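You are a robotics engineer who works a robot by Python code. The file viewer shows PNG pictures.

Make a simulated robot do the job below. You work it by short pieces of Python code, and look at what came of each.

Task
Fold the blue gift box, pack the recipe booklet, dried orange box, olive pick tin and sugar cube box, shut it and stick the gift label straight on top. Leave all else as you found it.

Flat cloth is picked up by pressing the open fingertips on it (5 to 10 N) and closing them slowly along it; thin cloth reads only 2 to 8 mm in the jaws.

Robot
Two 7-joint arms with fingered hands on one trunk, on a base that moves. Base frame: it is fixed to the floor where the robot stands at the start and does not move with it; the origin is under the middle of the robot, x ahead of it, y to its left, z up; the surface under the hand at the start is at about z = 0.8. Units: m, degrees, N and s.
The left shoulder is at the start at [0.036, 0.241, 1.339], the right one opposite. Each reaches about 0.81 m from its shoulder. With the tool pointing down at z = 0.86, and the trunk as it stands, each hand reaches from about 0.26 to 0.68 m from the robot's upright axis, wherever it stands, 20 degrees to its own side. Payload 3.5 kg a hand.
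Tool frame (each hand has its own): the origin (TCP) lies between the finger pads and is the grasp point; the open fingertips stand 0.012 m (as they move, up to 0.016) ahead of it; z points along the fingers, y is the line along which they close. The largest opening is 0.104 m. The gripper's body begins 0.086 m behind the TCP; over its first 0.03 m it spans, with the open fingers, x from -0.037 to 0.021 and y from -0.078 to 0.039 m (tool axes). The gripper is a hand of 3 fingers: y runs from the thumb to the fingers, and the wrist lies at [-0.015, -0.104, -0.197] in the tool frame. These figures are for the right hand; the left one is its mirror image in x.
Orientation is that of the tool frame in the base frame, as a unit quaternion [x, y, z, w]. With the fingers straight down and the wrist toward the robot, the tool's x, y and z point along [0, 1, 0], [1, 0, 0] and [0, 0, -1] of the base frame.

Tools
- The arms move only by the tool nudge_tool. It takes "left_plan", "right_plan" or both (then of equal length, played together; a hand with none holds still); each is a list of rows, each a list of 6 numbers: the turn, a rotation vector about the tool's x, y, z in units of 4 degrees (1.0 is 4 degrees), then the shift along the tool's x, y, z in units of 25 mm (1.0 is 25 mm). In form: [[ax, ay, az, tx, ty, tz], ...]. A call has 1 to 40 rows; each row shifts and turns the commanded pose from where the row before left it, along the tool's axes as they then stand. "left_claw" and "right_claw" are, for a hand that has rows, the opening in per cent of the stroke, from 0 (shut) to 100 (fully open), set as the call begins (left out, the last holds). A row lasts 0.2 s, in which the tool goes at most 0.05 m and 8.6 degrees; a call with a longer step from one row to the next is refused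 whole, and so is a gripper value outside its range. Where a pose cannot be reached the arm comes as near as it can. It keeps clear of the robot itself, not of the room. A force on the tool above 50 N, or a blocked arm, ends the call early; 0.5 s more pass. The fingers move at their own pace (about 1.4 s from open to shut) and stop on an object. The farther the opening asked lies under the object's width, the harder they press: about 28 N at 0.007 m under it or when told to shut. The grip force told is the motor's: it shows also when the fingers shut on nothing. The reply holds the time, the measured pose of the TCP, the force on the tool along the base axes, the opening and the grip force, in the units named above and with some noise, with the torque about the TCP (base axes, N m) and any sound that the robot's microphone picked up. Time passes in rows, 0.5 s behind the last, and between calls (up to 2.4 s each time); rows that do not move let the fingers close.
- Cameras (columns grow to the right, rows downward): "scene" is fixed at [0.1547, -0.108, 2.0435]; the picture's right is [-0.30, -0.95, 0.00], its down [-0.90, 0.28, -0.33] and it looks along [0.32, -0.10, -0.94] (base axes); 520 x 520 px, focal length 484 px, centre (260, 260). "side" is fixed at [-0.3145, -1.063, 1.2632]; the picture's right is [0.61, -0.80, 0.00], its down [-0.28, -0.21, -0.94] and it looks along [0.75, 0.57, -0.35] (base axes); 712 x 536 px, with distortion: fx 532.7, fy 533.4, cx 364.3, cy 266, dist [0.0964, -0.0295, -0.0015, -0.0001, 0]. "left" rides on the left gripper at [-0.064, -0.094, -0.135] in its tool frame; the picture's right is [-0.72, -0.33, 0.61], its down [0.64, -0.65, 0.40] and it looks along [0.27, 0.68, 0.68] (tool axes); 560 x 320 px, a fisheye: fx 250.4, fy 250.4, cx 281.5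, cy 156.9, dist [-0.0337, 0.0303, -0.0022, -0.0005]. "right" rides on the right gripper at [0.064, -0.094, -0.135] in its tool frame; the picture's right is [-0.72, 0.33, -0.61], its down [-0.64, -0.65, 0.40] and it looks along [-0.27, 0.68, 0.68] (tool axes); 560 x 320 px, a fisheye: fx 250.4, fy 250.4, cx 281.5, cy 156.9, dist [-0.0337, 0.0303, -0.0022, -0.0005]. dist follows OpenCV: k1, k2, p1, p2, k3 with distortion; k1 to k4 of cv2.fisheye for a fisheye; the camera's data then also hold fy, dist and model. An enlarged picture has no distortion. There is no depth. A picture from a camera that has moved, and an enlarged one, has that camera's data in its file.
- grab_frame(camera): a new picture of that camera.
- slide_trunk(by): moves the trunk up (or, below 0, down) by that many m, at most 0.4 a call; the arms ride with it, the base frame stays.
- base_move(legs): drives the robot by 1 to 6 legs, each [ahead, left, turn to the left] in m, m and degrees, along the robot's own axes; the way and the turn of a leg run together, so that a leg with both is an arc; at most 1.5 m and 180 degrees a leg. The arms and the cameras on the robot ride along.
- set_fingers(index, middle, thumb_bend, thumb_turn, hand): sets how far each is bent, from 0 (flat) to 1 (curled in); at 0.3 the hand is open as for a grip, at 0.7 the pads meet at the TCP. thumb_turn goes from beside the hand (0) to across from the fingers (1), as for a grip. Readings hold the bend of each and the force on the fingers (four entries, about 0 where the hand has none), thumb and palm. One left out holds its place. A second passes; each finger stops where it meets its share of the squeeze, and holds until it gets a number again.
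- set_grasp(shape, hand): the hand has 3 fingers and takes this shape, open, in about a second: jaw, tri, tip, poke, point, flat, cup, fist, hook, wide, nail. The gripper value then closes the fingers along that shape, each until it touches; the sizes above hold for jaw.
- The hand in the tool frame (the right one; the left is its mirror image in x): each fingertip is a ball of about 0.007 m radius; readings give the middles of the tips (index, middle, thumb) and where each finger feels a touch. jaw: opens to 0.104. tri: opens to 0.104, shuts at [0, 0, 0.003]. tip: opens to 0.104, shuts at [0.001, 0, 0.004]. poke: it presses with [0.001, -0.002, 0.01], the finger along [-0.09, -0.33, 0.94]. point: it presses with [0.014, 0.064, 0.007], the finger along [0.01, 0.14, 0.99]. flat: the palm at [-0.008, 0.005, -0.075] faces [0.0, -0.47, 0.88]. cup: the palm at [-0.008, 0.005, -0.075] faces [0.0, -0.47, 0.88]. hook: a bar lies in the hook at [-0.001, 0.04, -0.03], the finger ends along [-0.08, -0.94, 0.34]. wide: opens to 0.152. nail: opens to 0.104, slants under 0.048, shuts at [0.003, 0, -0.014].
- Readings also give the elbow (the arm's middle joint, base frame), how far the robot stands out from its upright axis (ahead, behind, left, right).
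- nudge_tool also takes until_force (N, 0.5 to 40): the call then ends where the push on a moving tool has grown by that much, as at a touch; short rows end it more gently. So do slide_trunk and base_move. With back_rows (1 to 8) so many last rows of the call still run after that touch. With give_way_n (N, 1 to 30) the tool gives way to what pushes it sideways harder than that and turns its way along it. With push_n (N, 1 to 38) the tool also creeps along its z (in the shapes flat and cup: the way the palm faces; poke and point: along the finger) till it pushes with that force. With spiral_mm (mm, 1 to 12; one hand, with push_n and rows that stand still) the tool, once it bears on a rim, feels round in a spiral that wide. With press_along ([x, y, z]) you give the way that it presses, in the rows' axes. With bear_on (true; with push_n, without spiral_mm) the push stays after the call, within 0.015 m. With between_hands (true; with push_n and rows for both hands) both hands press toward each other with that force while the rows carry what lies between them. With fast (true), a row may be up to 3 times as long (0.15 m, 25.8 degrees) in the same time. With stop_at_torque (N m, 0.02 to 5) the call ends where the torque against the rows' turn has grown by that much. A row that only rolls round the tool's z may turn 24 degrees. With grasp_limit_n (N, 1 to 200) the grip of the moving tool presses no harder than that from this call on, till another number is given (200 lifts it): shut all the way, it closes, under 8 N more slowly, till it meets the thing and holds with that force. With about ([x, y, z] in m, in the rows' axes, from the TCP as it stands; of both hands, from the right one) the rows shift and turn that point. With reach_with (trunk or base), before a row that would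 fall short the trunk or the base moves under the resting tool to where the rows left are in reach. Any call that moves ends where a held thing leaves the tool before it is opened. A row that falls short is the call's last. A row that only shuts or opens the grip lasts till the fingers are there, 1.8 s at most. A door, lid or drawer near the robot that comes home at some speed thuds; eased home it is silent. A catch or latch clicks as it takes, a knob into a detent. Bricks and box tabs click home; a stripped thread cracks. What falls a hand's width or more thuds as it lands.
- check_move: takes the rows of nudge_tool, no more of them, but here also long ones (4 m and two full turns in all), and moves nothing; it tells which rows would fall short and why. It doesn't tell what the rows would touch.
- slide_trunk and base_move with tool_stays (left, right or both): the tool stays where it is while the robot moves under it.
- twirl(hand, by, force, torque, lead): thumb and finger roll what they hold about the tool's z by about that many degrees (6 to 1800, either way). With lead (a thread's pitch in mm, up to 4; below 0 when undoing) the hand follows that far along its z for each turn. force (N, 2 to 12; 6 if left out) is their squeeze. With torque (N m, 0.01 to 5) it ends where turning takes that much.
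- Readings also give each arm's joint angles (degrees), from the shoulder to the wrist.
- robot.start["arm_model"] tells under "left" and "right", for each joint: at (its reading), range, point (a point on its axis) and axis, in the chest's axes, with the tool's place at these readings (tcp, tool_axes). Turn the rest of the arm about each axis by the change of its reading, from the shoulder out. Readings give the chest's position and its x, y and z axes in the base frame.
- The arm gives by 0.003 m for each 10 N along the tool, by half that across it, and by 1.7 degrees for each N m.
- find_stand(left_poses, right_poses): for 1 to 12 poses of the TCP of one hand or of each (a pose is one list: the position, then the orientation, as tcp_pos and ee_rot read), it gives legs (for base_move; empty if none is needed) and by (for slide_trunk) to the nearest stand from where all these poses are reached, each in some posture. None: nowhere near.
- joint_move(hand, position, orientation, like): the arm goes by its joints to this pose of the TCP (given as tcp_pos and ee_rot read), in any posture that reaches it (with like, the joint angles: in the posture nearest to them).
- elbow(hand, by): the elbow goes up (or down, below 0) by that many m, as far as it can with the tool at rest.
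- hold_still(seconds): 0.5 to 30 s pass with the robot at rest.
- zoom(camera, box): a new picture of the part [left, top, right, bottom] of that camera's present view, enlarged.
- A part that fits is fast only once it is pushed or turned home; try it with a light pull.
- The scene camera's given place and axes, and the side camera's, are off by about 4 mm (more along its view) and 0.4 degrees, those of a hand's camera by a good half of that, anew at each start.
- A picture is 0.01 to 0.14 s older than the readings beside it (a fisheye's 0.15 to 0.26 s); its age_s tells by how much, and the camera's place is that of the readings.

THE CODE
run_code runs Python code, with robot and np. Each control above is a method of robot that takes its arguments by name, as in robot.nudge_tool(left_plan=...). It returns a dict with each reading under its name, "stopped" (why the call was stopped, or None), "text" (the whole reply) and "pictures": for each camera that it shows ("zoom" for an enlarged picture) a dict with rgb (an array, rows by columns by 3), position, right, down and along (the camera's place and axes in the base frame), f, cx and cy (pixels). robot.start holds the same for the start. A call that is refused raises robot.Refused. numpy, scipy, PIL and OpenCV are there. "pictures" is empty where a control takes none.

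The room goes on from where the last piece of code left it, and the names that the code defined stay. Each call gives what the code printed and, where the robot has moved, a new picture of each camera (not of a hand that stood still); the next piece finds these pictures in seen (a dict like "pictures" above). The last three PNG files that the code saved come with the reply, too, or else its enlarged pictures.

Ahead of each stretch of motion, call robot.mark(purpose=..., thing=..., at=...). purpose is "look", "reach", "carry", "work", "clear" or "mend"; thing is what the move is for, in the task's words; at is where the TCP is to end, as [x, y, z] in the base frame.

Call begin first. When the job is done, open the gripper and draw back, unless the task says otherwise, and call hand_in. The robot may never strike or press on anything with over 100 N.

Request:
begin()

```text
The code runs in /workdir/runs/start0.
time_s: 0.0
left_tcp_pos: [0.4095, 0.0241, 1.0869]
left_ee_rot: [0.707, 0.707, 0.0, 0.0]
left_ft_force: [0.5, 0.1, -0.3]
left_torque: [0.02, 0.01, -0.01]
left_gripper_width: 0.1037
left_gripper_force: 0.0
left_shape: jaw
left_bend: [0.3, 0.3, 0.3, 0.97]
left_finger forces: [0.0, 0.2, 0.1, 0.0, 0.0, 0.0]
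left_fingertips: [[-0.0054, 0.0577, 0.0032], [0.0108, 0.0586, 0.0034], [0.0, -0.0589, 0.0021]]
left_joint angles: [26.6, -8.6, -38.4, 120.0, -16.2, -114.1, 30.0]
left_elbow: [0.1741, 0.1776, 1.0769]
right_tcp_pos: [0.3726, -0.3788, 1.0274]
right_ee_rot: [0.706, 0.708, 0.0, 0.0]
right_ft_force: [0.9, 0.1, 0.5]
right_torque: [-0.02, 0.01, -0.02]
right_gripper_width: 0.1038
right_gripper_force: 0.0
right_shape: jaw
right_bend: [0.3, 0.3, 0.3, 0.97]
right_finger forces: [0.1, 0.0, 0.0, 0.0, 0.1, 0.0]
right_fingertips: [[0.0066, 0.0582, 0.0035], [-0.011, 0.0594, 0.0047], [0.0005, -0.0591, 0.0022]]
right_joint angles: [-15.3, 55.1, 12.6, 129.2, 42.6, -70.7, 26.5]
right_elbow: [0.0105, -0.4931, 1.1695]
trunk travel left (down, up): [-0.434, 0.32]
robot x, y, heading: [-0.0015, 0.0016, 0.2]
stands out: [0.485, 0.24, 0.301, 0.568]
chest position: [0.0174, -0.0006, 1.3388]
chest axes: [[0.999, 0.0, -0.0456], [0.0, 1.0, 0.0], [0.0456, 0.0, 0.999]]
at 0 s; pictures: scene, right, left, side
```

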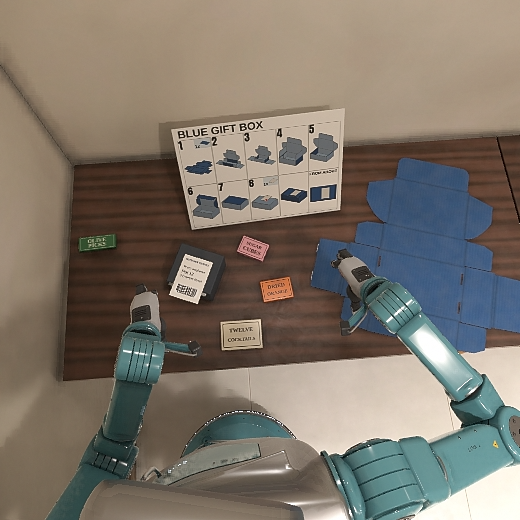

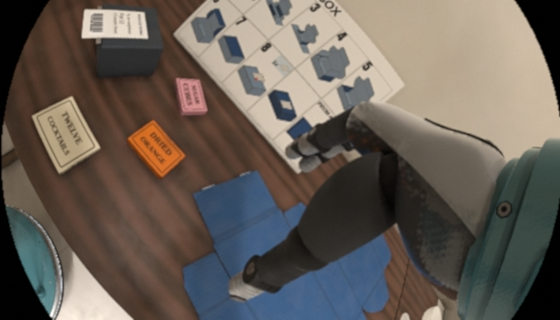

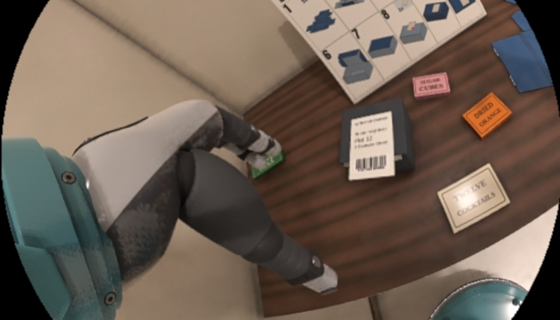

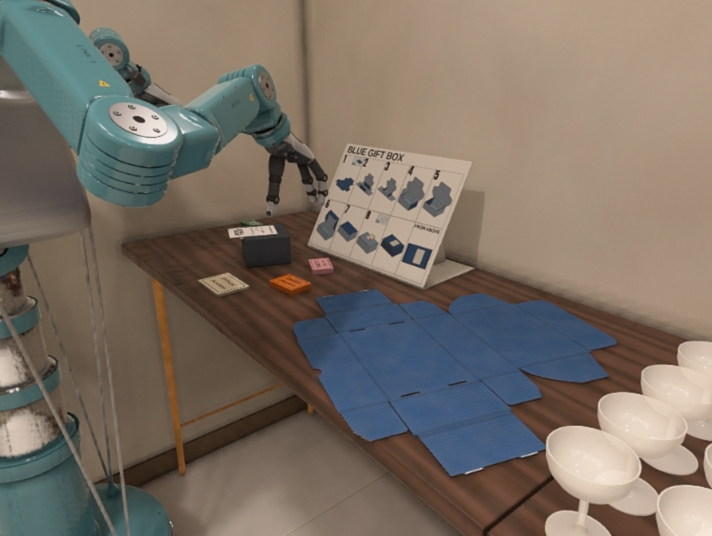

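```python
from PIL import Image
import json
print(robot.start.keys())
for k,v in robot.start['pictures'].items():
    print(k,{a:(b if a!='rgb' else b.shape) for a,b in v.items()})
print(robot.start['arm_model'])
z=robot.zoom(camera='scene',box=[165,100,355,235])
Image.fromarray(z['pictures']['zoom']['rgb']).save('card.png')
print({a:(b if a!='rgb' else b.shape) for a,b in z['pictures']['zoom'].items()})
z=robot.zoom(camera='scene',box=[300,145,520,365])
Image.fromarray(z['pictures']['zoom']['rgb']).save('blank.png')
z=robot.zoom(camera='side',box=[280,270,630,490])
Image.fromarray(z['pictures']['zoom']['rgb']).save('blank2.png')
```

```text
dict_keys(['stopped', 'text', 'time_s', 'left_tcp_pos', 'left_ee_rot', 'left_ft_force', 'left_torque', 'left_gripper_width', 'left_gripper_force', 'left_shape', 'left_bend', 'left_finger forces', 'left_fingertips', 'left_joint angles', 'left_elbow', 'right_tcp_pos', 'right_ee_rot', 'right_ft_force', 'right_torque', 'right_gripper_width', 'right_gripper_force', 'right_shape', 'right_bend', 'right_finger forces', 'right_fingertips', 'right_joint angles', 'right_elbow', 'trunk travel left (down, up)', 'robot x, y, heading', 'stands out', 'chest position', 'chest axes', 'pictures', 'arm_model'])
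scene {'position': array([ 0.1547, -0.108 ,  2.0435]), 'right': array([-0.3019, -0.9534,  0.    ]), 'down': array([-0.8993,  0.2848, -0.3318]), 'along': array([ 0.3163, -0.1002, -0.9433]), 'f': 484.1, 'cx': 260.0, 'cy': 260.0, 'age_s': 0.03, 'rgb': (520, 520, 3)}
right {'position': array([ 0.2773, -0.3154,  1.1621]), 'right': array([ 0.3265, -0.7191,  0.6135]), 'down': array([-0.652 , -0.6413, -0.4047]), 'along': array([ 0.6844, -0.2679, -0.6782]), 'f': 250.4, 'cx': 281.5, 'cy': 156.9, 'fy': 250.4, 'dist': array([-0.0337,  0.0303, -0.0022, -0.0005]), 'model': 'fisheye', 'age_s': 0.217, 'rgb': (320, 560, 3)}
left {'position': array([ 0.3143, -0.0413,  1.2212]), 'right': array([-0.3254, -0.7195, -0.6135]), 'down': array([-0.6523,  0.6405, -0.4051]), 'along': array([ 0.6845,  0.2684, -0.6779]), 'f': 250.4, 'cx': 281.5, 'cy': 156.9, 'fy': 250.4, 'dist': array([-0.0337,  0.0303, -0.0022, -0.0005]), 'model': 'fisheye', 'age_s': 0.228, 'rgb': (320, 560, 3)}
side {'position': array([-0.3145, -1.063 ,  1.2632]), 'right': array([ 0.6059, -0.7955,  0.    ]), 'down': array([-0.2756, -0.2099, -0.9381]), 'along': array([ 0.7463,  0.5684, -0.3464]), 'f': 532.7, 'cx': 364.3, 'cy': 266.0, 'fy': 533.4, 'dist': array([ 0.0964, -0.0295, -0.0015, -0.0001,  0.    ]), 'model': 'radial', 'age_s': 0.036, 'rgb': (536, 712, 3)}
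{'left': {'at': [26.63, -8.62, -38.38, 120.0, -16.16, -114.06, 30.01], 'range': [[-66.0, 170.0], [-23.0, 147.0], [-147.0, 147.0], [2.0, 144.0], [-164.0, 164.0], [-115.0, 115.0], [-172.0, 172.0]], 'point': [[0.02, 0.1735, 0.0], [0.02, 0.2405, 0.0], [0.0601, 0.227, -0.08], [0.1726, 0.1777, -0.2541], [0.2242, 0.1244, -0.1969], [0.2903, 0.038, -0.042], [0.3253, 0.038, -0.0844]], 'axis': [[0.0, -1.0, 0.0], [0.894, 0.0, 0.4482], [-0.4431, 0.1499, 0.8839], [-0.6077, -0.775, -0.1733], [-0.3492, 0.4567, -0.8182], [-0.3852, -0.866, -0.319], [-0.6377, -0.0001, 0.7703]], 'slides': [False, False, False, False, False, False, False], 'tcp': [0.4036, 0.0229, -0.2343], 'tool_axes': [[-0.0001, 1.0, 0.0001], [0.999, 0.0001, 0.0458], [0.0458, 0.0001, -0.999]]}, 'right': {'at': [-15.28, 55.12, 12.63, 129.22, 42.64, -70.7, 26.47], 'range': [[-66.0, 170.0], [-23.0, 147.0], [-147.0, 147.0], [2.0, 144.0], [-164.0, 164.0], [-115.0, 115.0], [-172.0, 172.0]], 'point': [[0.02, -0.1735, 0.0], [0.02, -0.2405, 0.0], [0.0064, -0.3147, -0.0499], [0.0029, -0.4915, -0.1688], [0.0943, -0.4745, -0.1573], [0.2573, -0.3947, -0.1036], [0.2924, -0.3947, -0.146]], 'axis': [[0.0, -1.0, 0.0], [-0.9646, 0.0, 0.2636], [-0.1507, -0.8203, -0.5516], [0.0, -0.558, 0.8298], [0.8612, 0.4217, 0.2836], [0.3443, -0.8946, 0.2849], [0.6375, -0.0001, -0.7705]], 'slides': [False, False, False, False, False, False, False], 'tcp': [0.3706, -0.3796, -0.296], 'tool_axes': [[-0.0009, 1.0, -0.0008], [0.999, 0.0009, 0.0454], [0.0454, -0.0008, -0.999]]}}
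{'position': array([ 0.1547, -0.108 ,  2.0435]), 'right': array([-0.3019, -0.9534,  0.    ]), 'down': array([-0.8993,  0.2848, -0.3318]), 'along': array([ 0.3163, -0.1002, -0.9433]), 'f': 1324.9, 'cx': 260.0, 'cy': 513.2, 'age_s': 0.03, 'rgb': (520, 520, 3)}
at 0 s; pictures: card.png, blank.png, blank2.png
```

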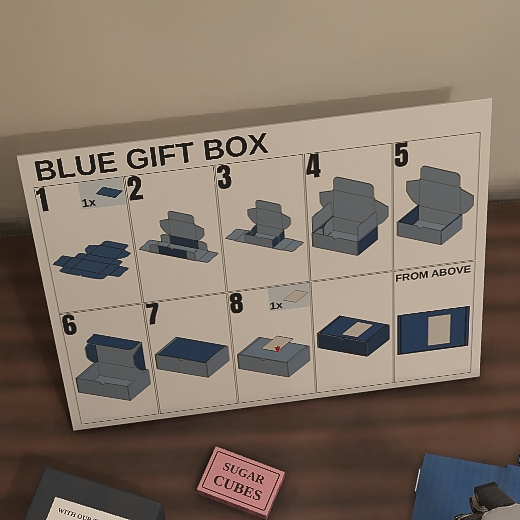

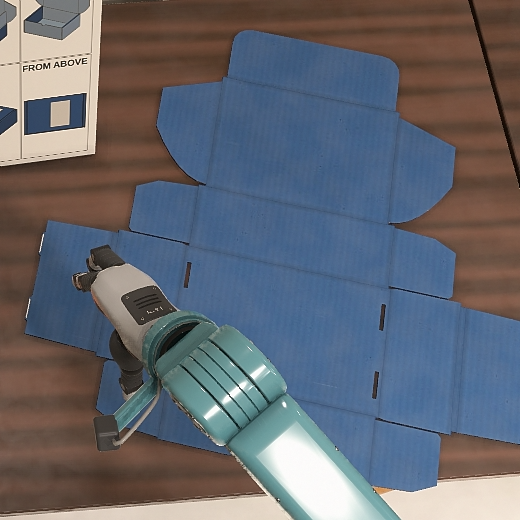

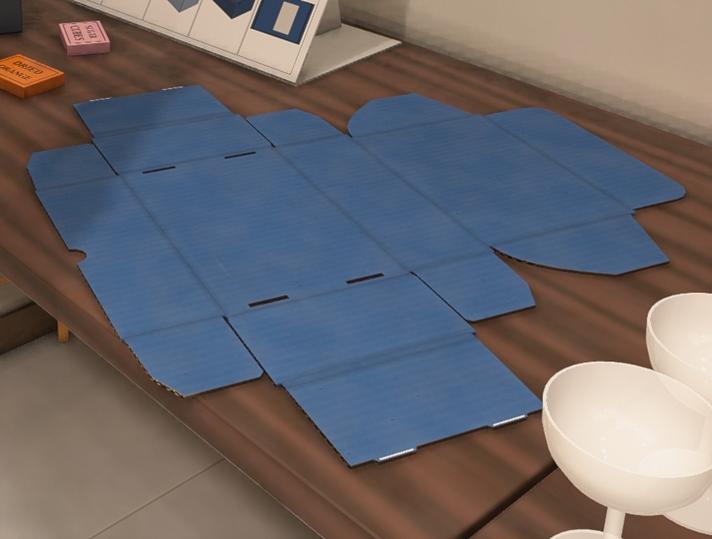

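```python
def zm(cam,box,name=None,scale=1):
    z=robot.zoom(camera=cam,box=box)['pictures']['zoom']
    if name:
        im=Image.fromarray(z['rgb'])
        if scale!=1: im=im.resize((int(im.width*scale),int(im.height*scale)),Image.LANCZOS)
        im.save(name)
    return z
zm('scene',[175,125,285,235],'c1.png',2)
zm('scene',[245,112,355,222],'c2.png',2)
zm('side',[300,135,490,290],'c3.png',1.5)
```

```text
at 0 s; pictures: c1.png, c2.png, c3.png
```

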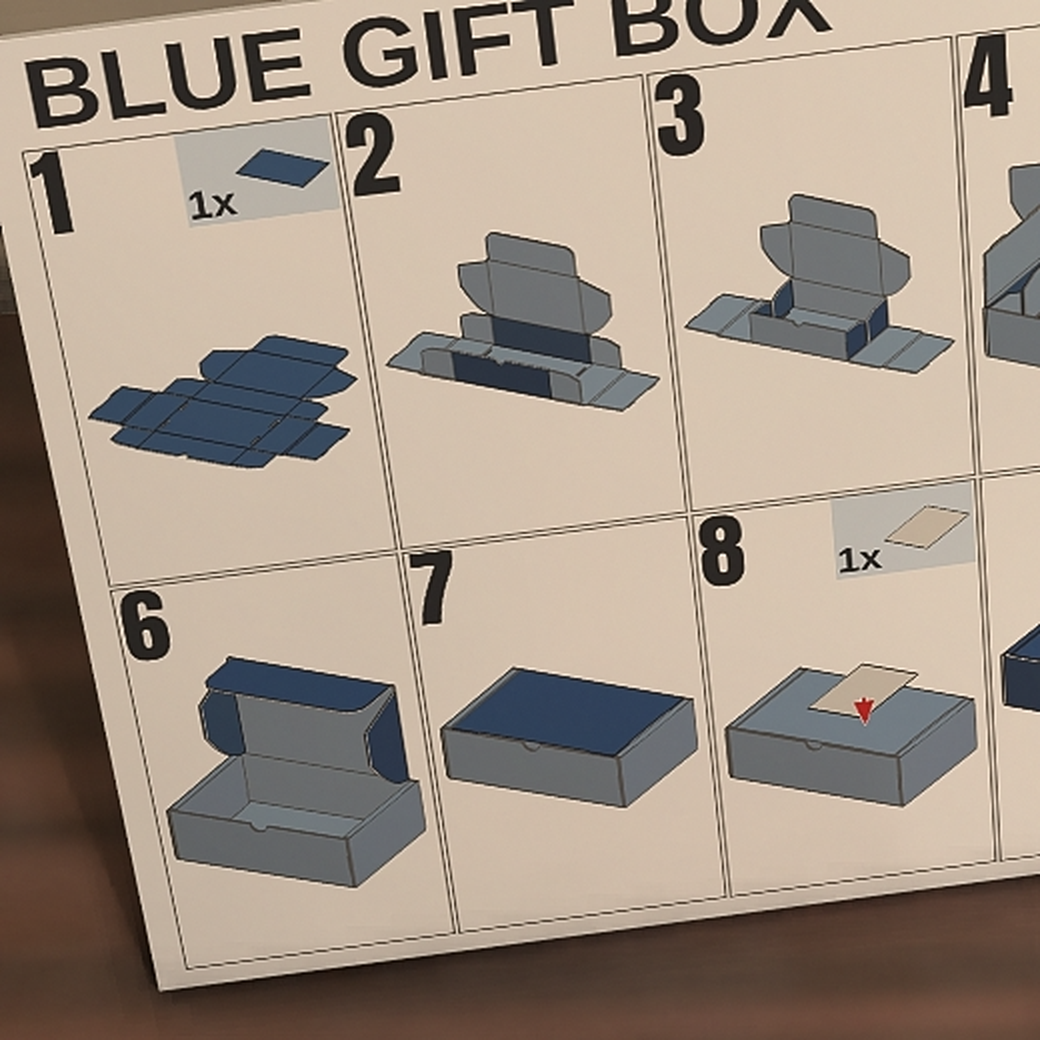

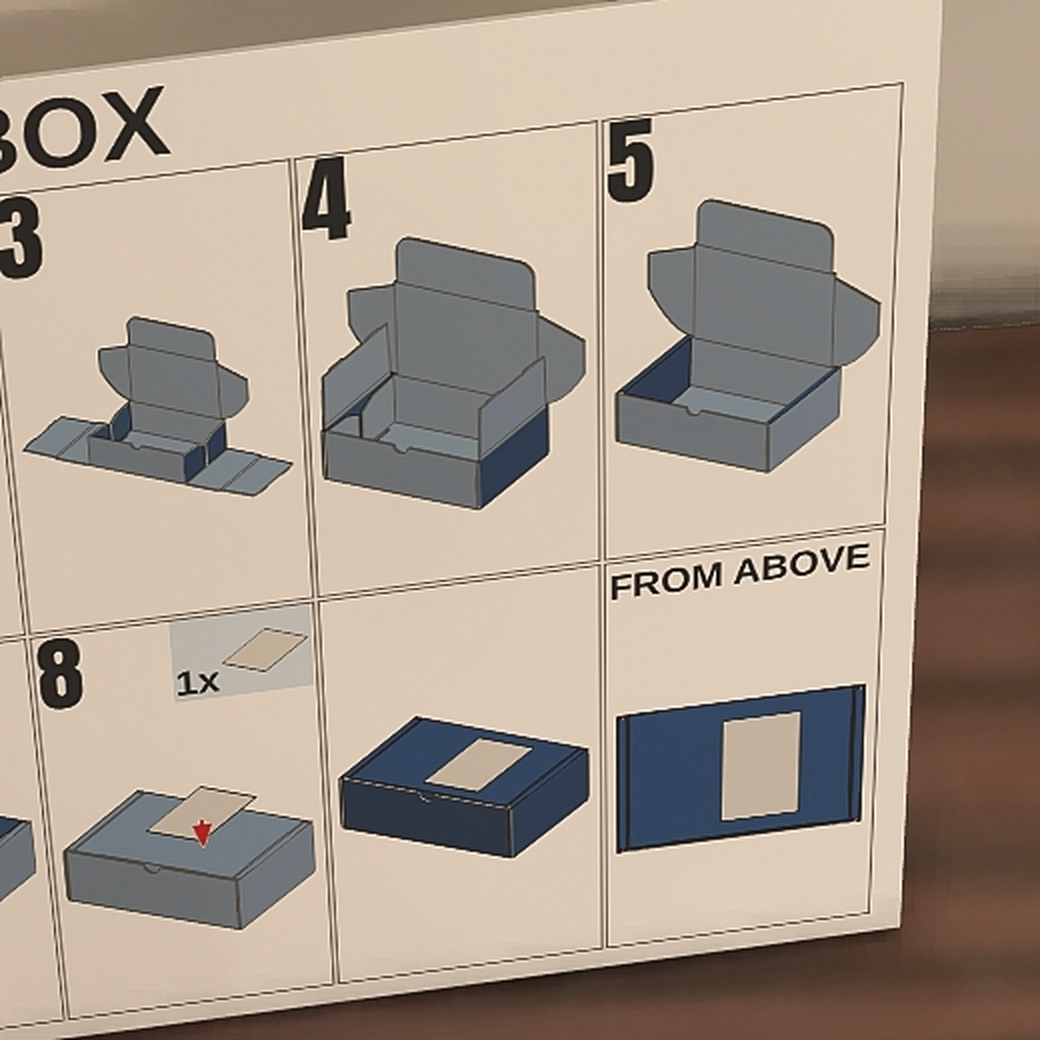

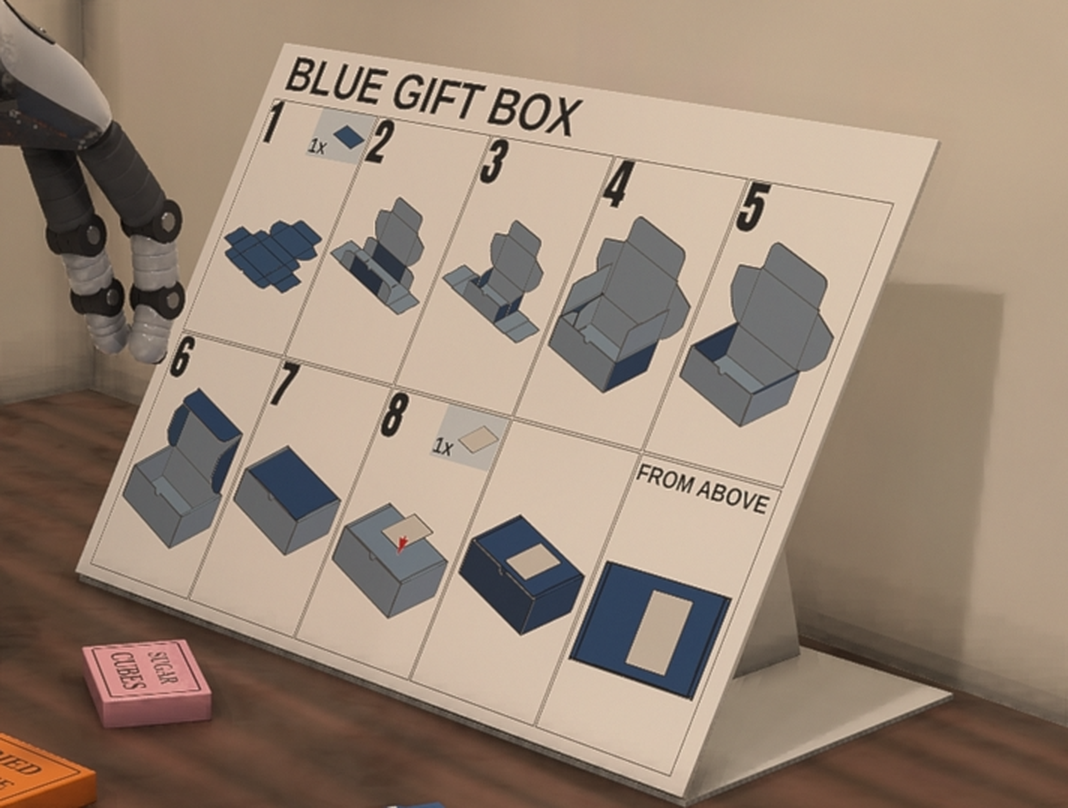

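```python
import cv2
from scipy.spatial.transform import Rotation as Rot
def ray(p,u,v):
    if p.get('model')=='fisheye':
        K=np.array([[p['f'],0,p['cx']],[0,p['fy'],p['cy']],[0,0,1]])
        x,y=cv2.fisheye.undistortPoints(np.array([[[u,v]]],float),K,np.array(p['dist'],float))[0,0]
    elif p.get('model')=='radial':
        K=np.array([[p['f'],0,p['cx']],[0,p['fy'],p['cy']],[0,0,1]])
        x,y=cv2.undistortPoints(np.array([[[u,v]]],float),K,np.array(p['dist'],float))[0,0]
    else:
        x=(u-p['cx'])/p['f'];y=(v-p['cy'])/p.get('fy',p['f'])
    d=x*np.array(p['right'])+y*np.array(p['down'])+np.array(p['along'])
    return np.array(p['position']),d/np.linalg.norm(d)
def onz(p,u,v,z):
    o,d=ray(p,u,v);return o+d*(z-o[2])/d[2]
def tri(*obs):
    A=np.zeros((3,3));b=np.zeros(3);rs=[]
    for p,u,v in obs:
        o,d=ray(p,u,v);M=np.eye(3)-np.outer(d,d);A+=M;b+=M@o;rs.append((o,M))
    x=np.linalg.solve(A,b)
    return x,[round(float(np.linalg.norm(M@(x-o))),4) for o,M in rs]
def proj(p,P):
    P=np.asarray(P,float);sh=P.shape[:-1];Q=P.reshape(-1,3)-np.array(p['position'])
    c=np.stack([Q@np.array(p['right']),Q@np.array(p['down']),Q@np.array(p['along'])],1)
    if p.get('model')=='fisheye':
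        r=np.hypot(c[:,0],c[:,1]);th=np.arctan2(r,c[:,2]);k=p['dist']
        td=th*(1+k[0]*th**2+k[1]*th**4+k[2]*th**6+k[3]*th**8)
        x=c[:,0]/np.maximum(r,1e-9)*td;y=c[:,1]/np.maximum(r,1e-9)*td
    else:
        x=c[:,0]/c[:,2];y=c[:,1]/c[:,2]
        if p.get('model')=='radial':
            k1,k2,p1,p2,k3=p['dist'];r2=x*x+y*y;f=1+k1*r2+k2*r2**2+k3*r2**3
            x,y=x*f+2*p1*x*y+p2*(r2+2*x*x),y*f+p1*(r2+2*y*y)+2*p2*x*y
    return np.stack([x*p['f']+p['cx'],y*p.get('fy',p['f'])+p['cy']],1).reshape(sh+(2,))
def ortho(p,x0,x1,y0,y1,z,res=0.001,grid=0.05):
    xs=np.arange(x1,x0,-res);ys=np.arange(y1,y0,-res)
    X,Y=np.meshgrid(xs,ys,indexing='ij')
    uv=proj(p,np.stack([X,Y,np.full_like(X,z)],-1)).astype(np.float32)
    im=cv2.remap(p['rgb'],uv[...,0],uv[...,1],cv2.INTER_CUBIC).copy()
    if grid:
        for x in np.arange(np.ceil(x0/grid)*grid,x1,grid):
            r=int(round((x1-x)/res));cv2.line(im,(0,r),(12,r),(255,255,0),1);cv2.putText(im,'%.2f'%x,(14,r+4),0,0.4,(255,255,0),1)
        for y in np.arange(np.ceil(y0/grid)*grid,y1,grid):
            c=int(round((y1-y)/res));cv2.line(im,(c,0),(c,12),(255,255,0),1);cv2.putText(im,'%.2f'%y,(c-18,26),0,0.4,(255,255,0),1)
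    return im
def save(im,name,s=1):
    im=Image.fromarray(im)
    if s!=1: im=im.resize((int(im.width*s),int(im.height*s)),Image.LANCZOS)
    im.save(name)
zb=zm('scene',[300,145,520,365]); zs=zm('side',[280,270,630,490])
for a,b in [((382,317),(365,278)),((376,385),(268,301)),((188,274),(240,155)),((455,149),(667,261)),((163,88),(415,94)),((49,221),(200,85)),((27,333),(73,104)),((437,490),(184,395))]:
    print(tri((zb,*a),(zs,*b)))
save(ortho(zb,0.1,0.85,-0.95,-0.2,0.8,0.0008),'o1.png')
save(ortho(zs,0.1,0.85,-0.95,-0.2,0.8,0.0008),'o2.png')
save(ortho(robot.start['pictures']['scene'],0.0,1.1,-1.0,0.45,0.8,0.0013,0.1),'o3.png')
```

```text
(array([ 0.35535009, -0.73924624,  0.79813648]), [0.0018, 0.0018])
(array([ 0.28436402, -0.69761725,  0.79873699]), [0.0027, 0.0027])
(array([ 0.46898748, -0.54733235,  0.80066136]), [0.0023, 0.0023])
(array([ 0.52221056, -0.91588924,  0.79670729]), [0.0006, 0.0006])
(array([ 0.70375975, -0.61183935,  0.79894203]), [0.0003, 0.0003])
(array([ 0.5799073 , -0.41830253,  0.80165585]), [0.0007, 0.0007])
(array([ 0.4573614 , -0.34661399,  0.80360997]), [0.0025, 0.0025])
(array([ 0.15950812, -0.71161539,  0.79864486]), [0.0011, 0.0011])
at 0 s; pictures: o1.png, o2.png, o3.png
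```

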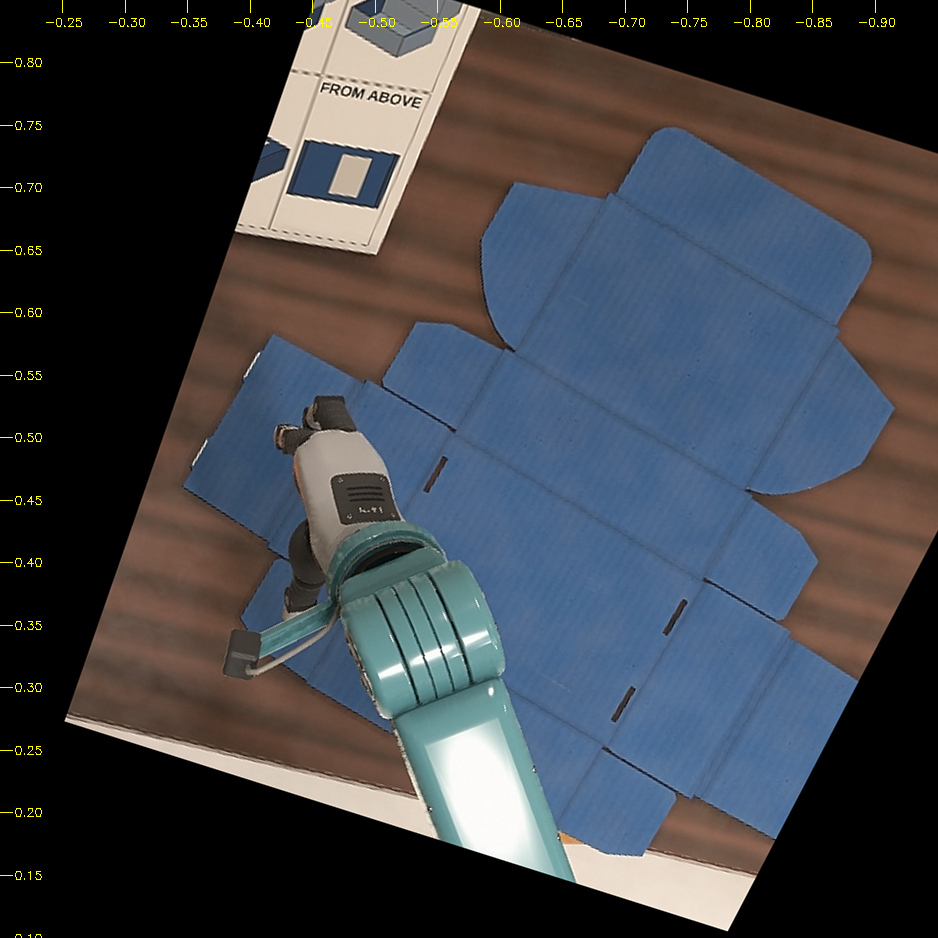

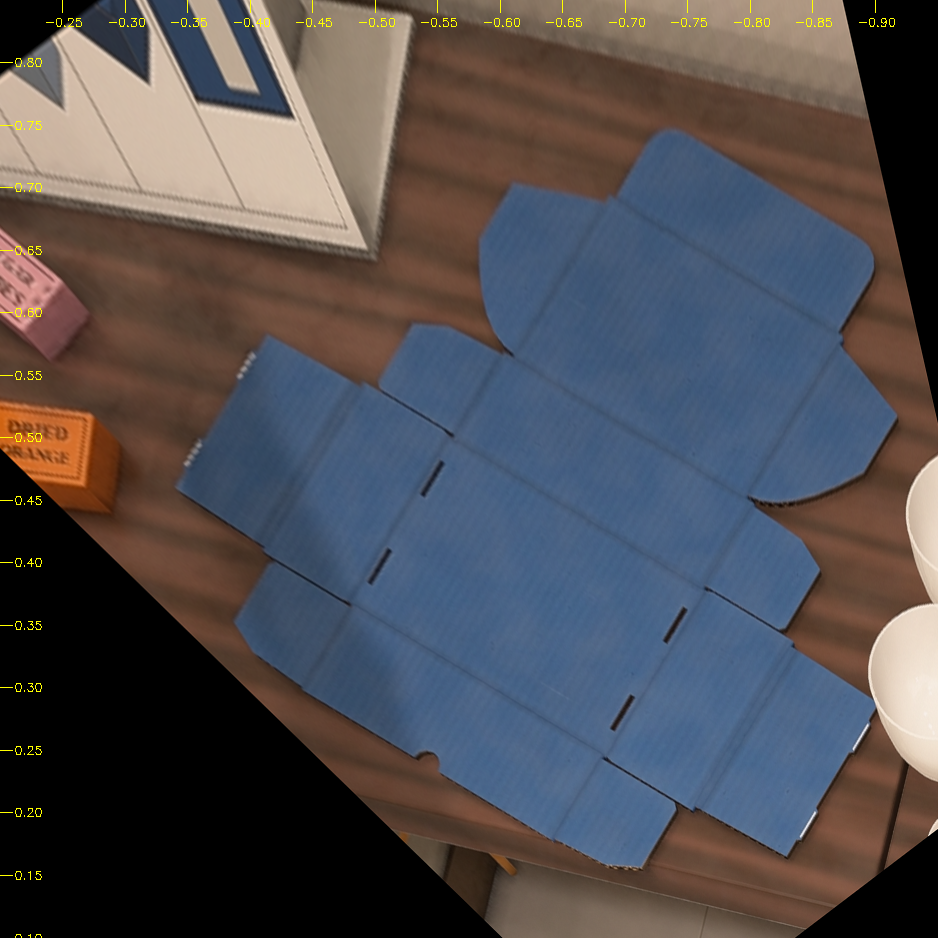

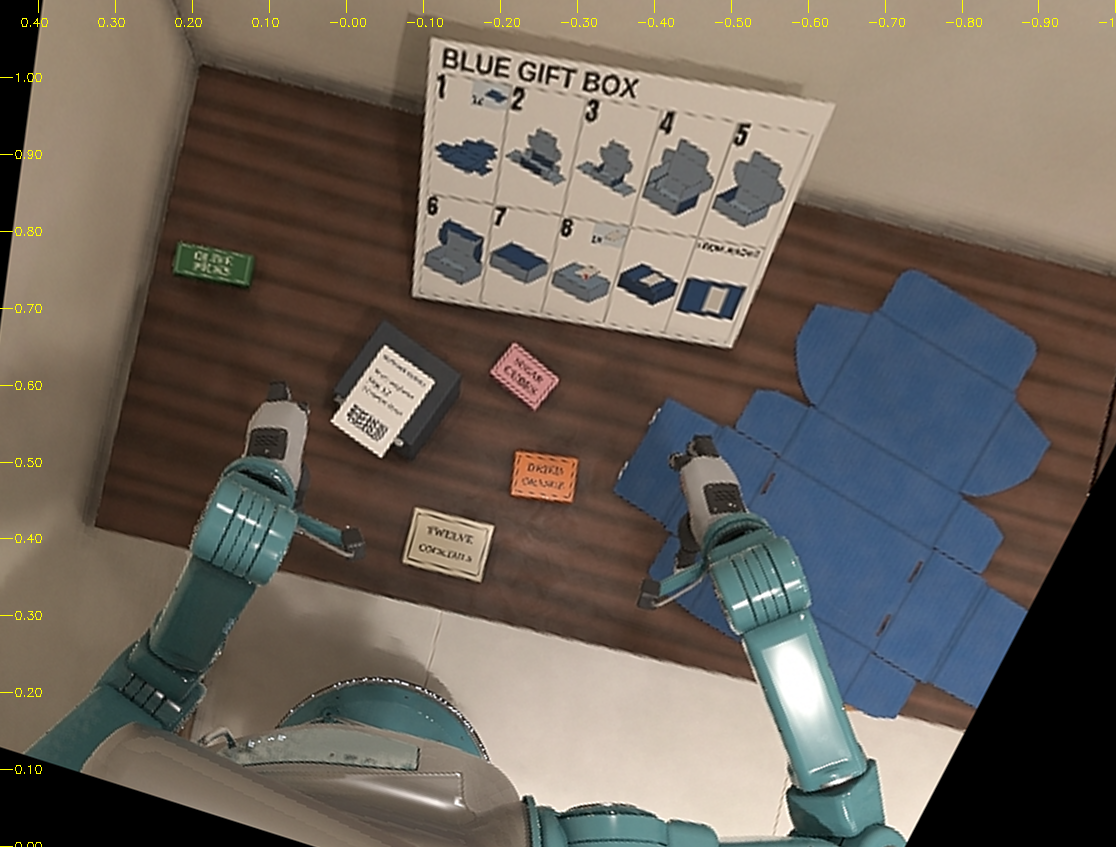

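```python
class Fr:
    def __init__(s,x,y,deg,z=0.8):
        s.o=np.array([x,y,z]);s.deg=deg;s.R=Rot.from_euler('z',deg,degrees=True).as_matrix()
    def w(s,p): return s.o+np.asarray(p,float)@s.R.T
    def l(s,p): return (np.asarray(p,float)-s.o)@s.R
B=Fr(0.379,-0.624,-30.7)
def orthoF(p,F,x0,x1,y0,y1,z,res=0.001,grid=0.05,lines=False):
    xs=np.arange(x1,x0,-res);ys=np.arange(y1,y0,-res)
    X,Y=np.meshgrid(xs,ys,indexing='ij')
    uv=proj(p,F.w(np.stack([X,Y,np.full_like(X,z)],-1))).astype(np.float32)
    im=cv2.remap(p['rgb'],uv[...,0],uv[...,1],cv2.INTER_CUBIC).copy()
    if grid:
        for x in np.arange(np.ceil(x0/grid)*grid,x1,grid):
            r=int(round((x1-x)/res));cv2.line(im,(0,r),(12,r),(255,255,0),1);cv2.putText(im,'%.2f'%x,(14,r+4),0,0.4,(255,255,0),1)
            for y in np.arange(np.ceil(y0/grid)*grid,y1,grid):
                c=int(round((y1-y)/res));cv2.drawMarker(im,(c,r),(255,255,0),cv2.MARKER_CROSS,5,1)
        for y in np.arange(np.ceil(y0/grid)*grid,y1,grid):
            c=int(round((y1-y)/res));cv2.line(im,(c,0),(c,12),(255,255,0),1);cv2.putText(im,'%.2f'%y,(c-18,26),0,0.4,(255,255,0),1)
    return im
save(orthoF(zb,B,-0.2,0.42,-0.32,0.32,0,0.0005),'o1.png')
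save(orthoF(zs,B,-0.2,0.42,-0.32,0.32,0,0.0005),'o2.png')
zm('side',[190,200,350,320],'o3.png',1.5)
```

```text
at 0 s; pictures: o1.png, o2.png, o3.png
```

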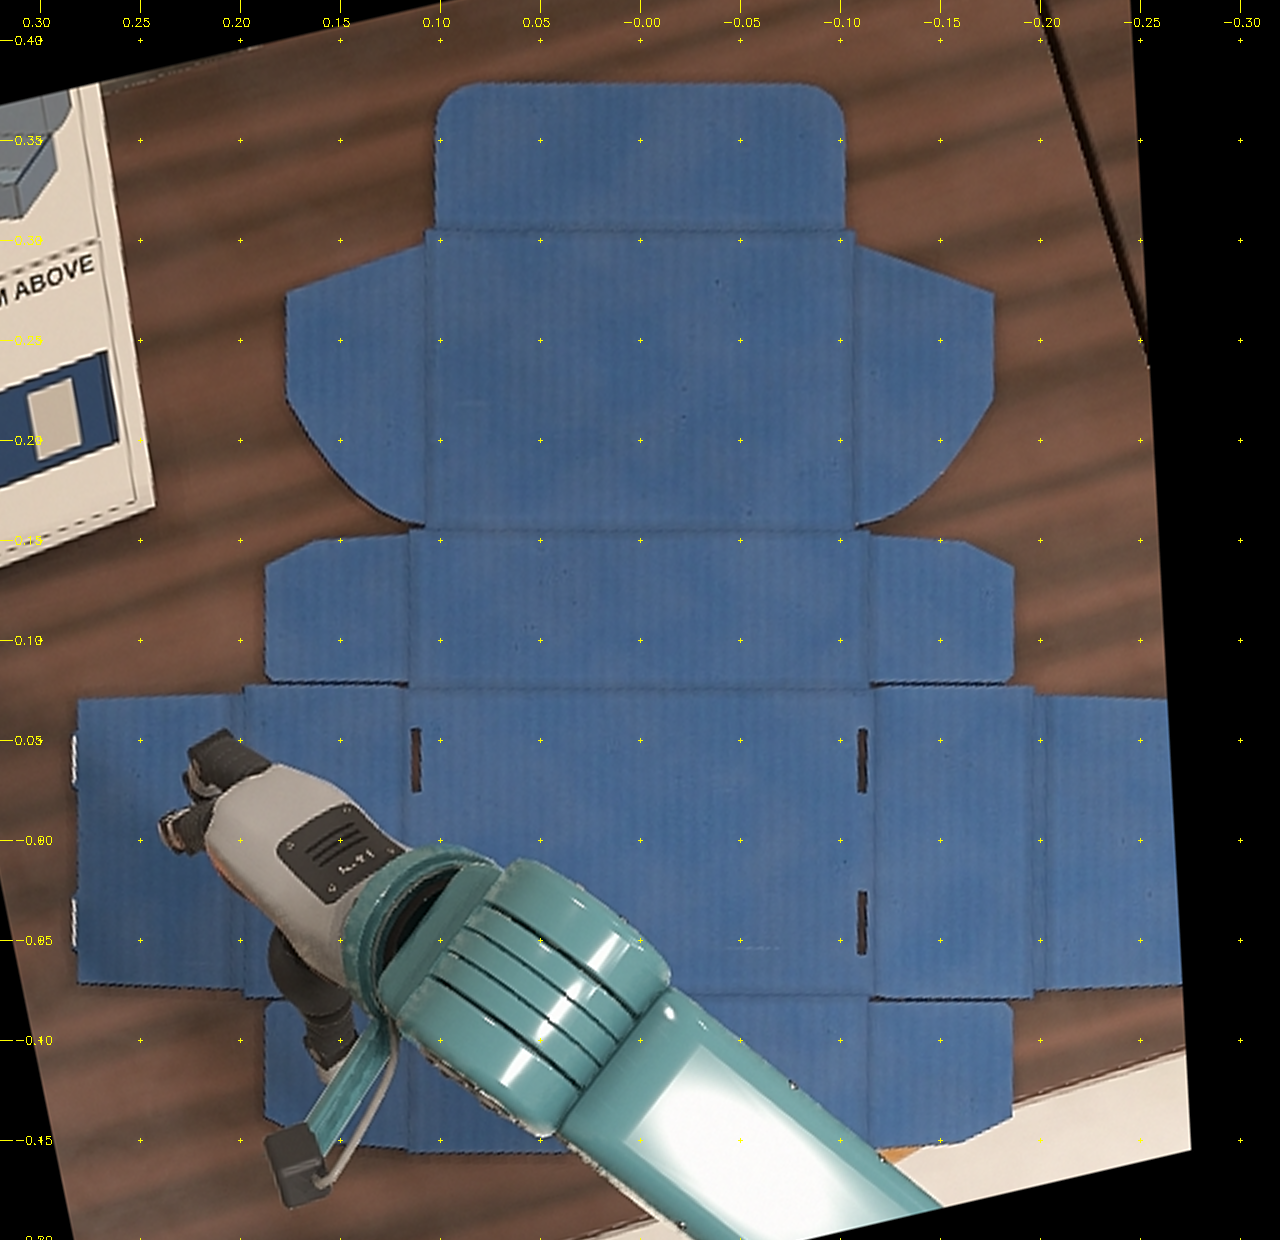

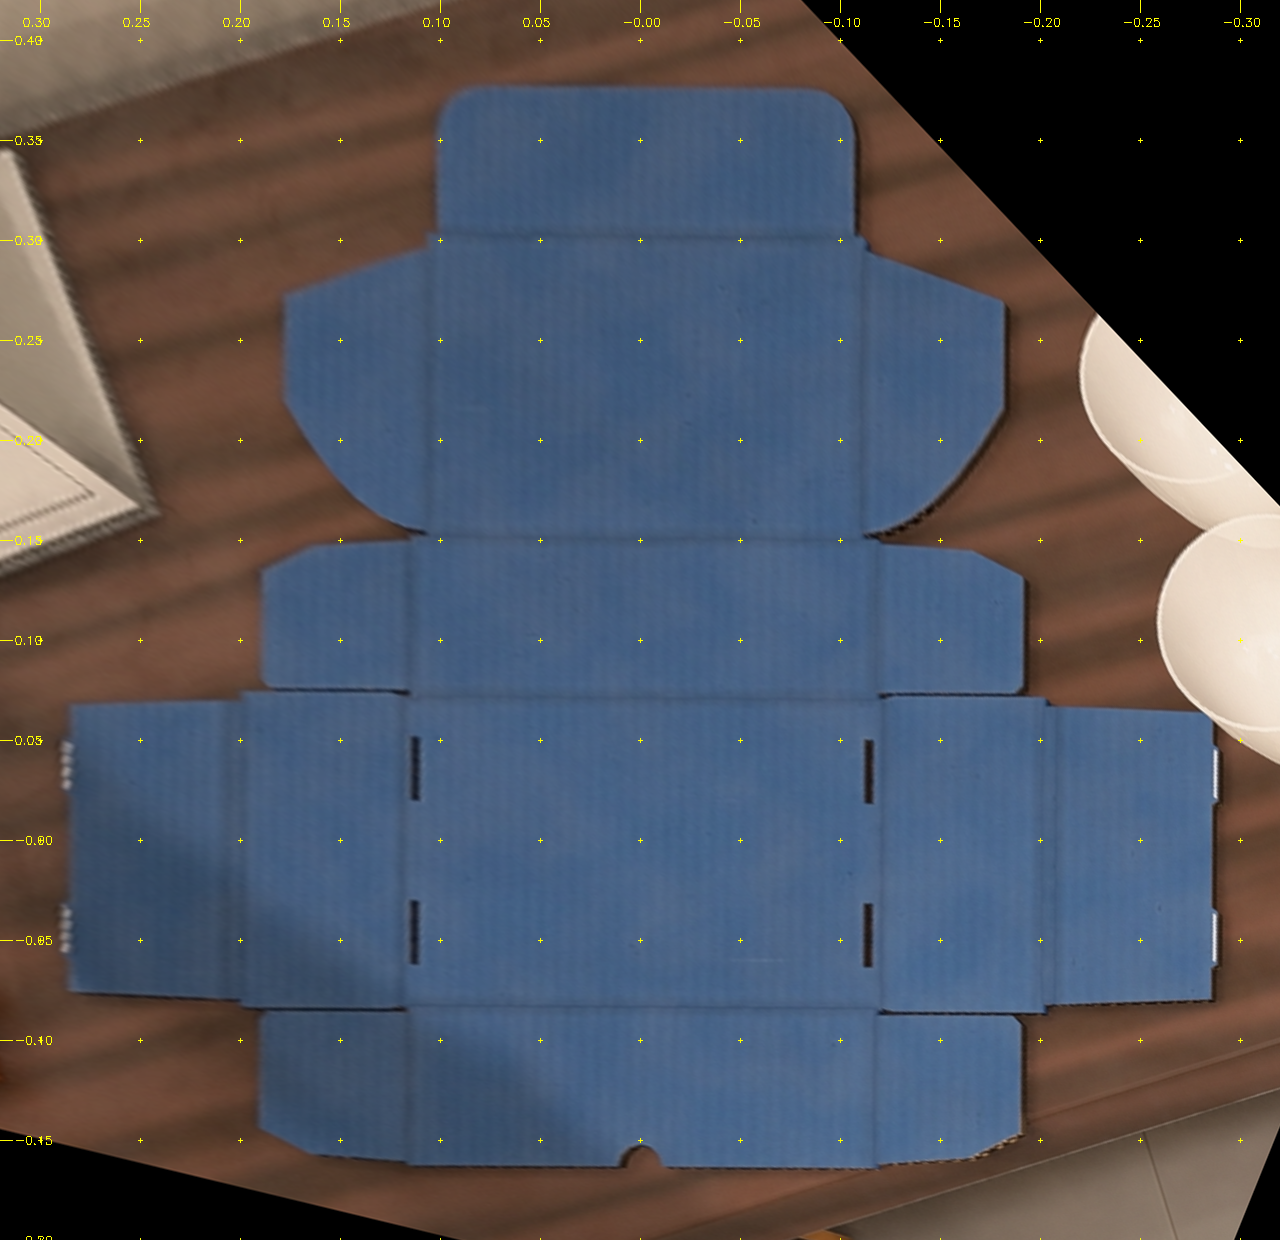

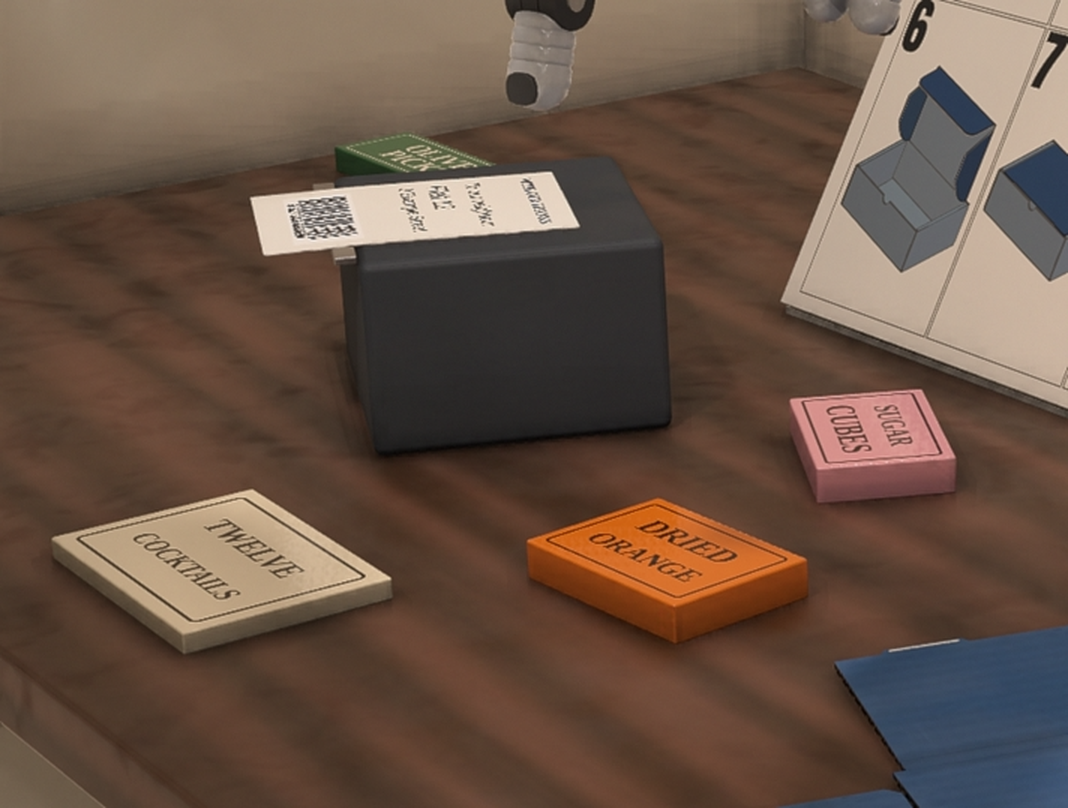

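```python
zm('side',[430,410,550,490],'o1.png',1.5)
zm('side',[315,370,435,460],'o2.png',1.5)
zm('side',[250,140,350,225],'o3.png',1.5)
```

```text
at 0 s; pictures: o1.png, o2.png, o3.png
```

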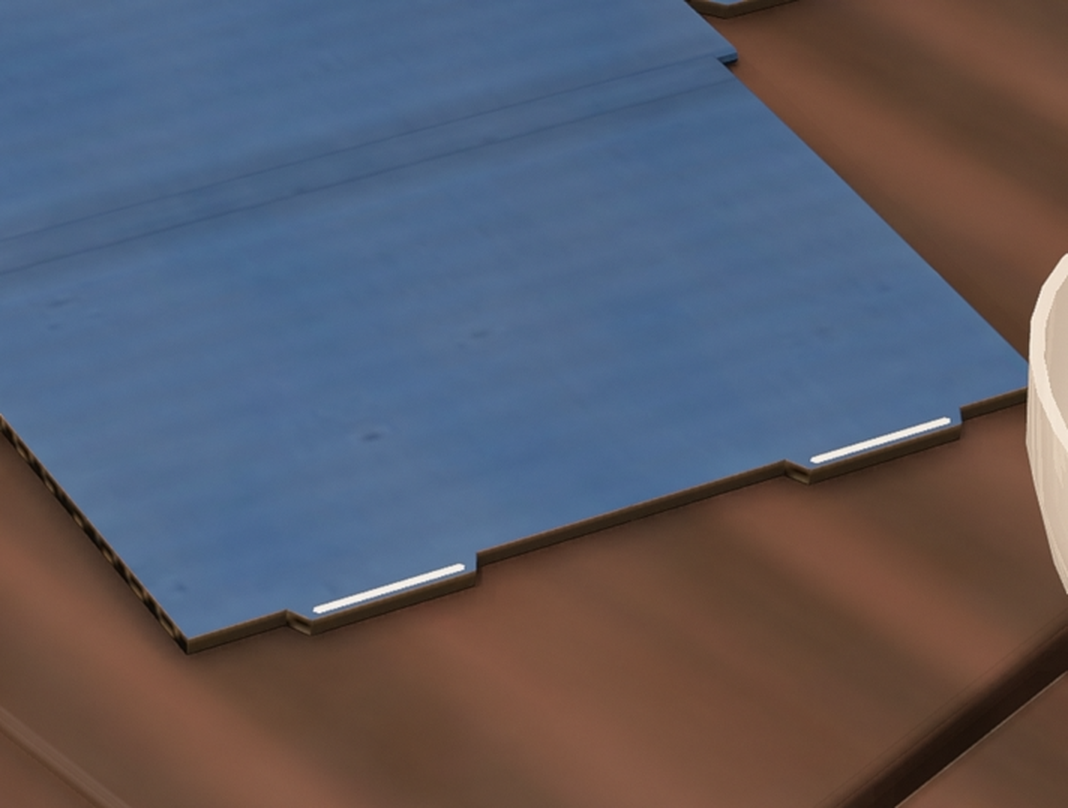

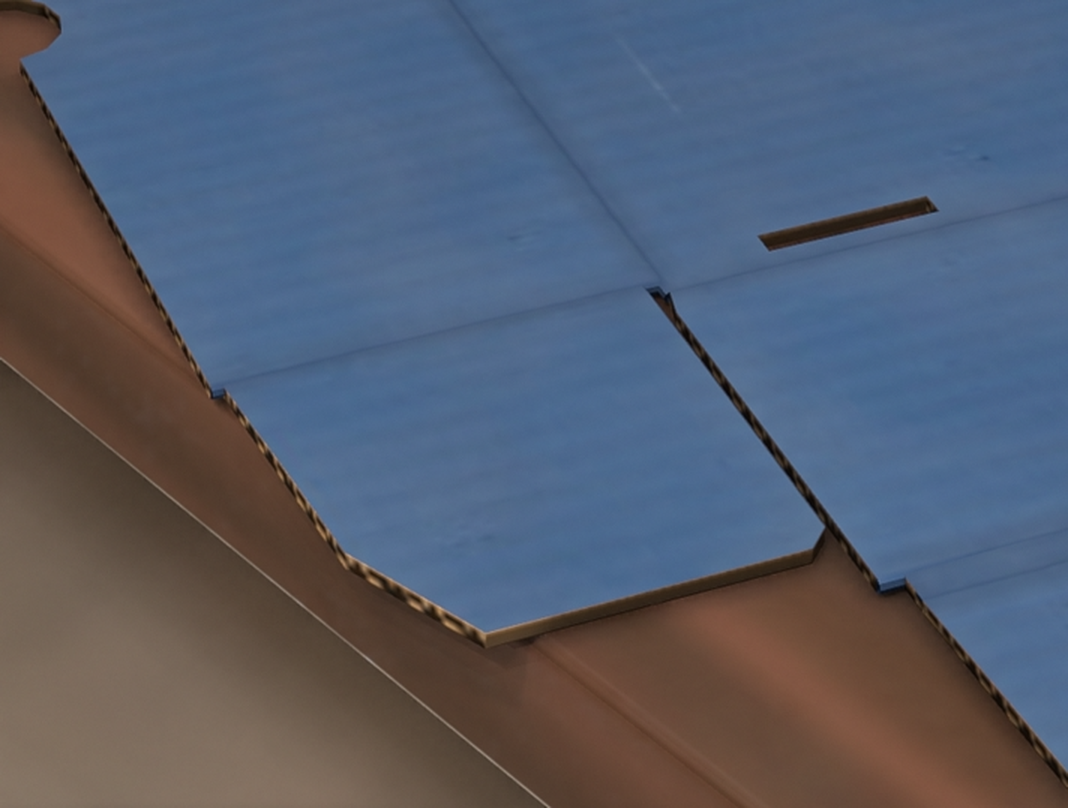

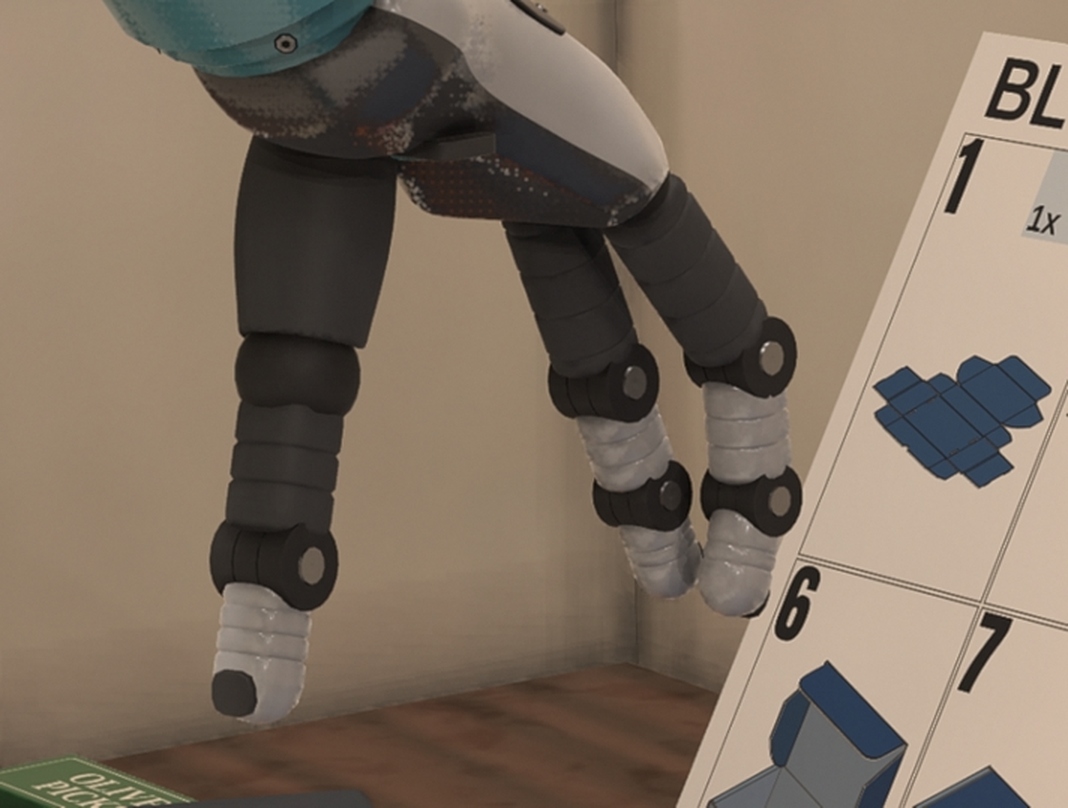

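```python
zm('side',[500,290,630,390],'o1.png',1.5)
zm('side',[500,320,712,536],'o2.png',1.5)
zm('right',[200,90,380,210],'o3.png',1.8)
```

```text
at 0 s; pictures: o1.png, o2.png, o3.png
```

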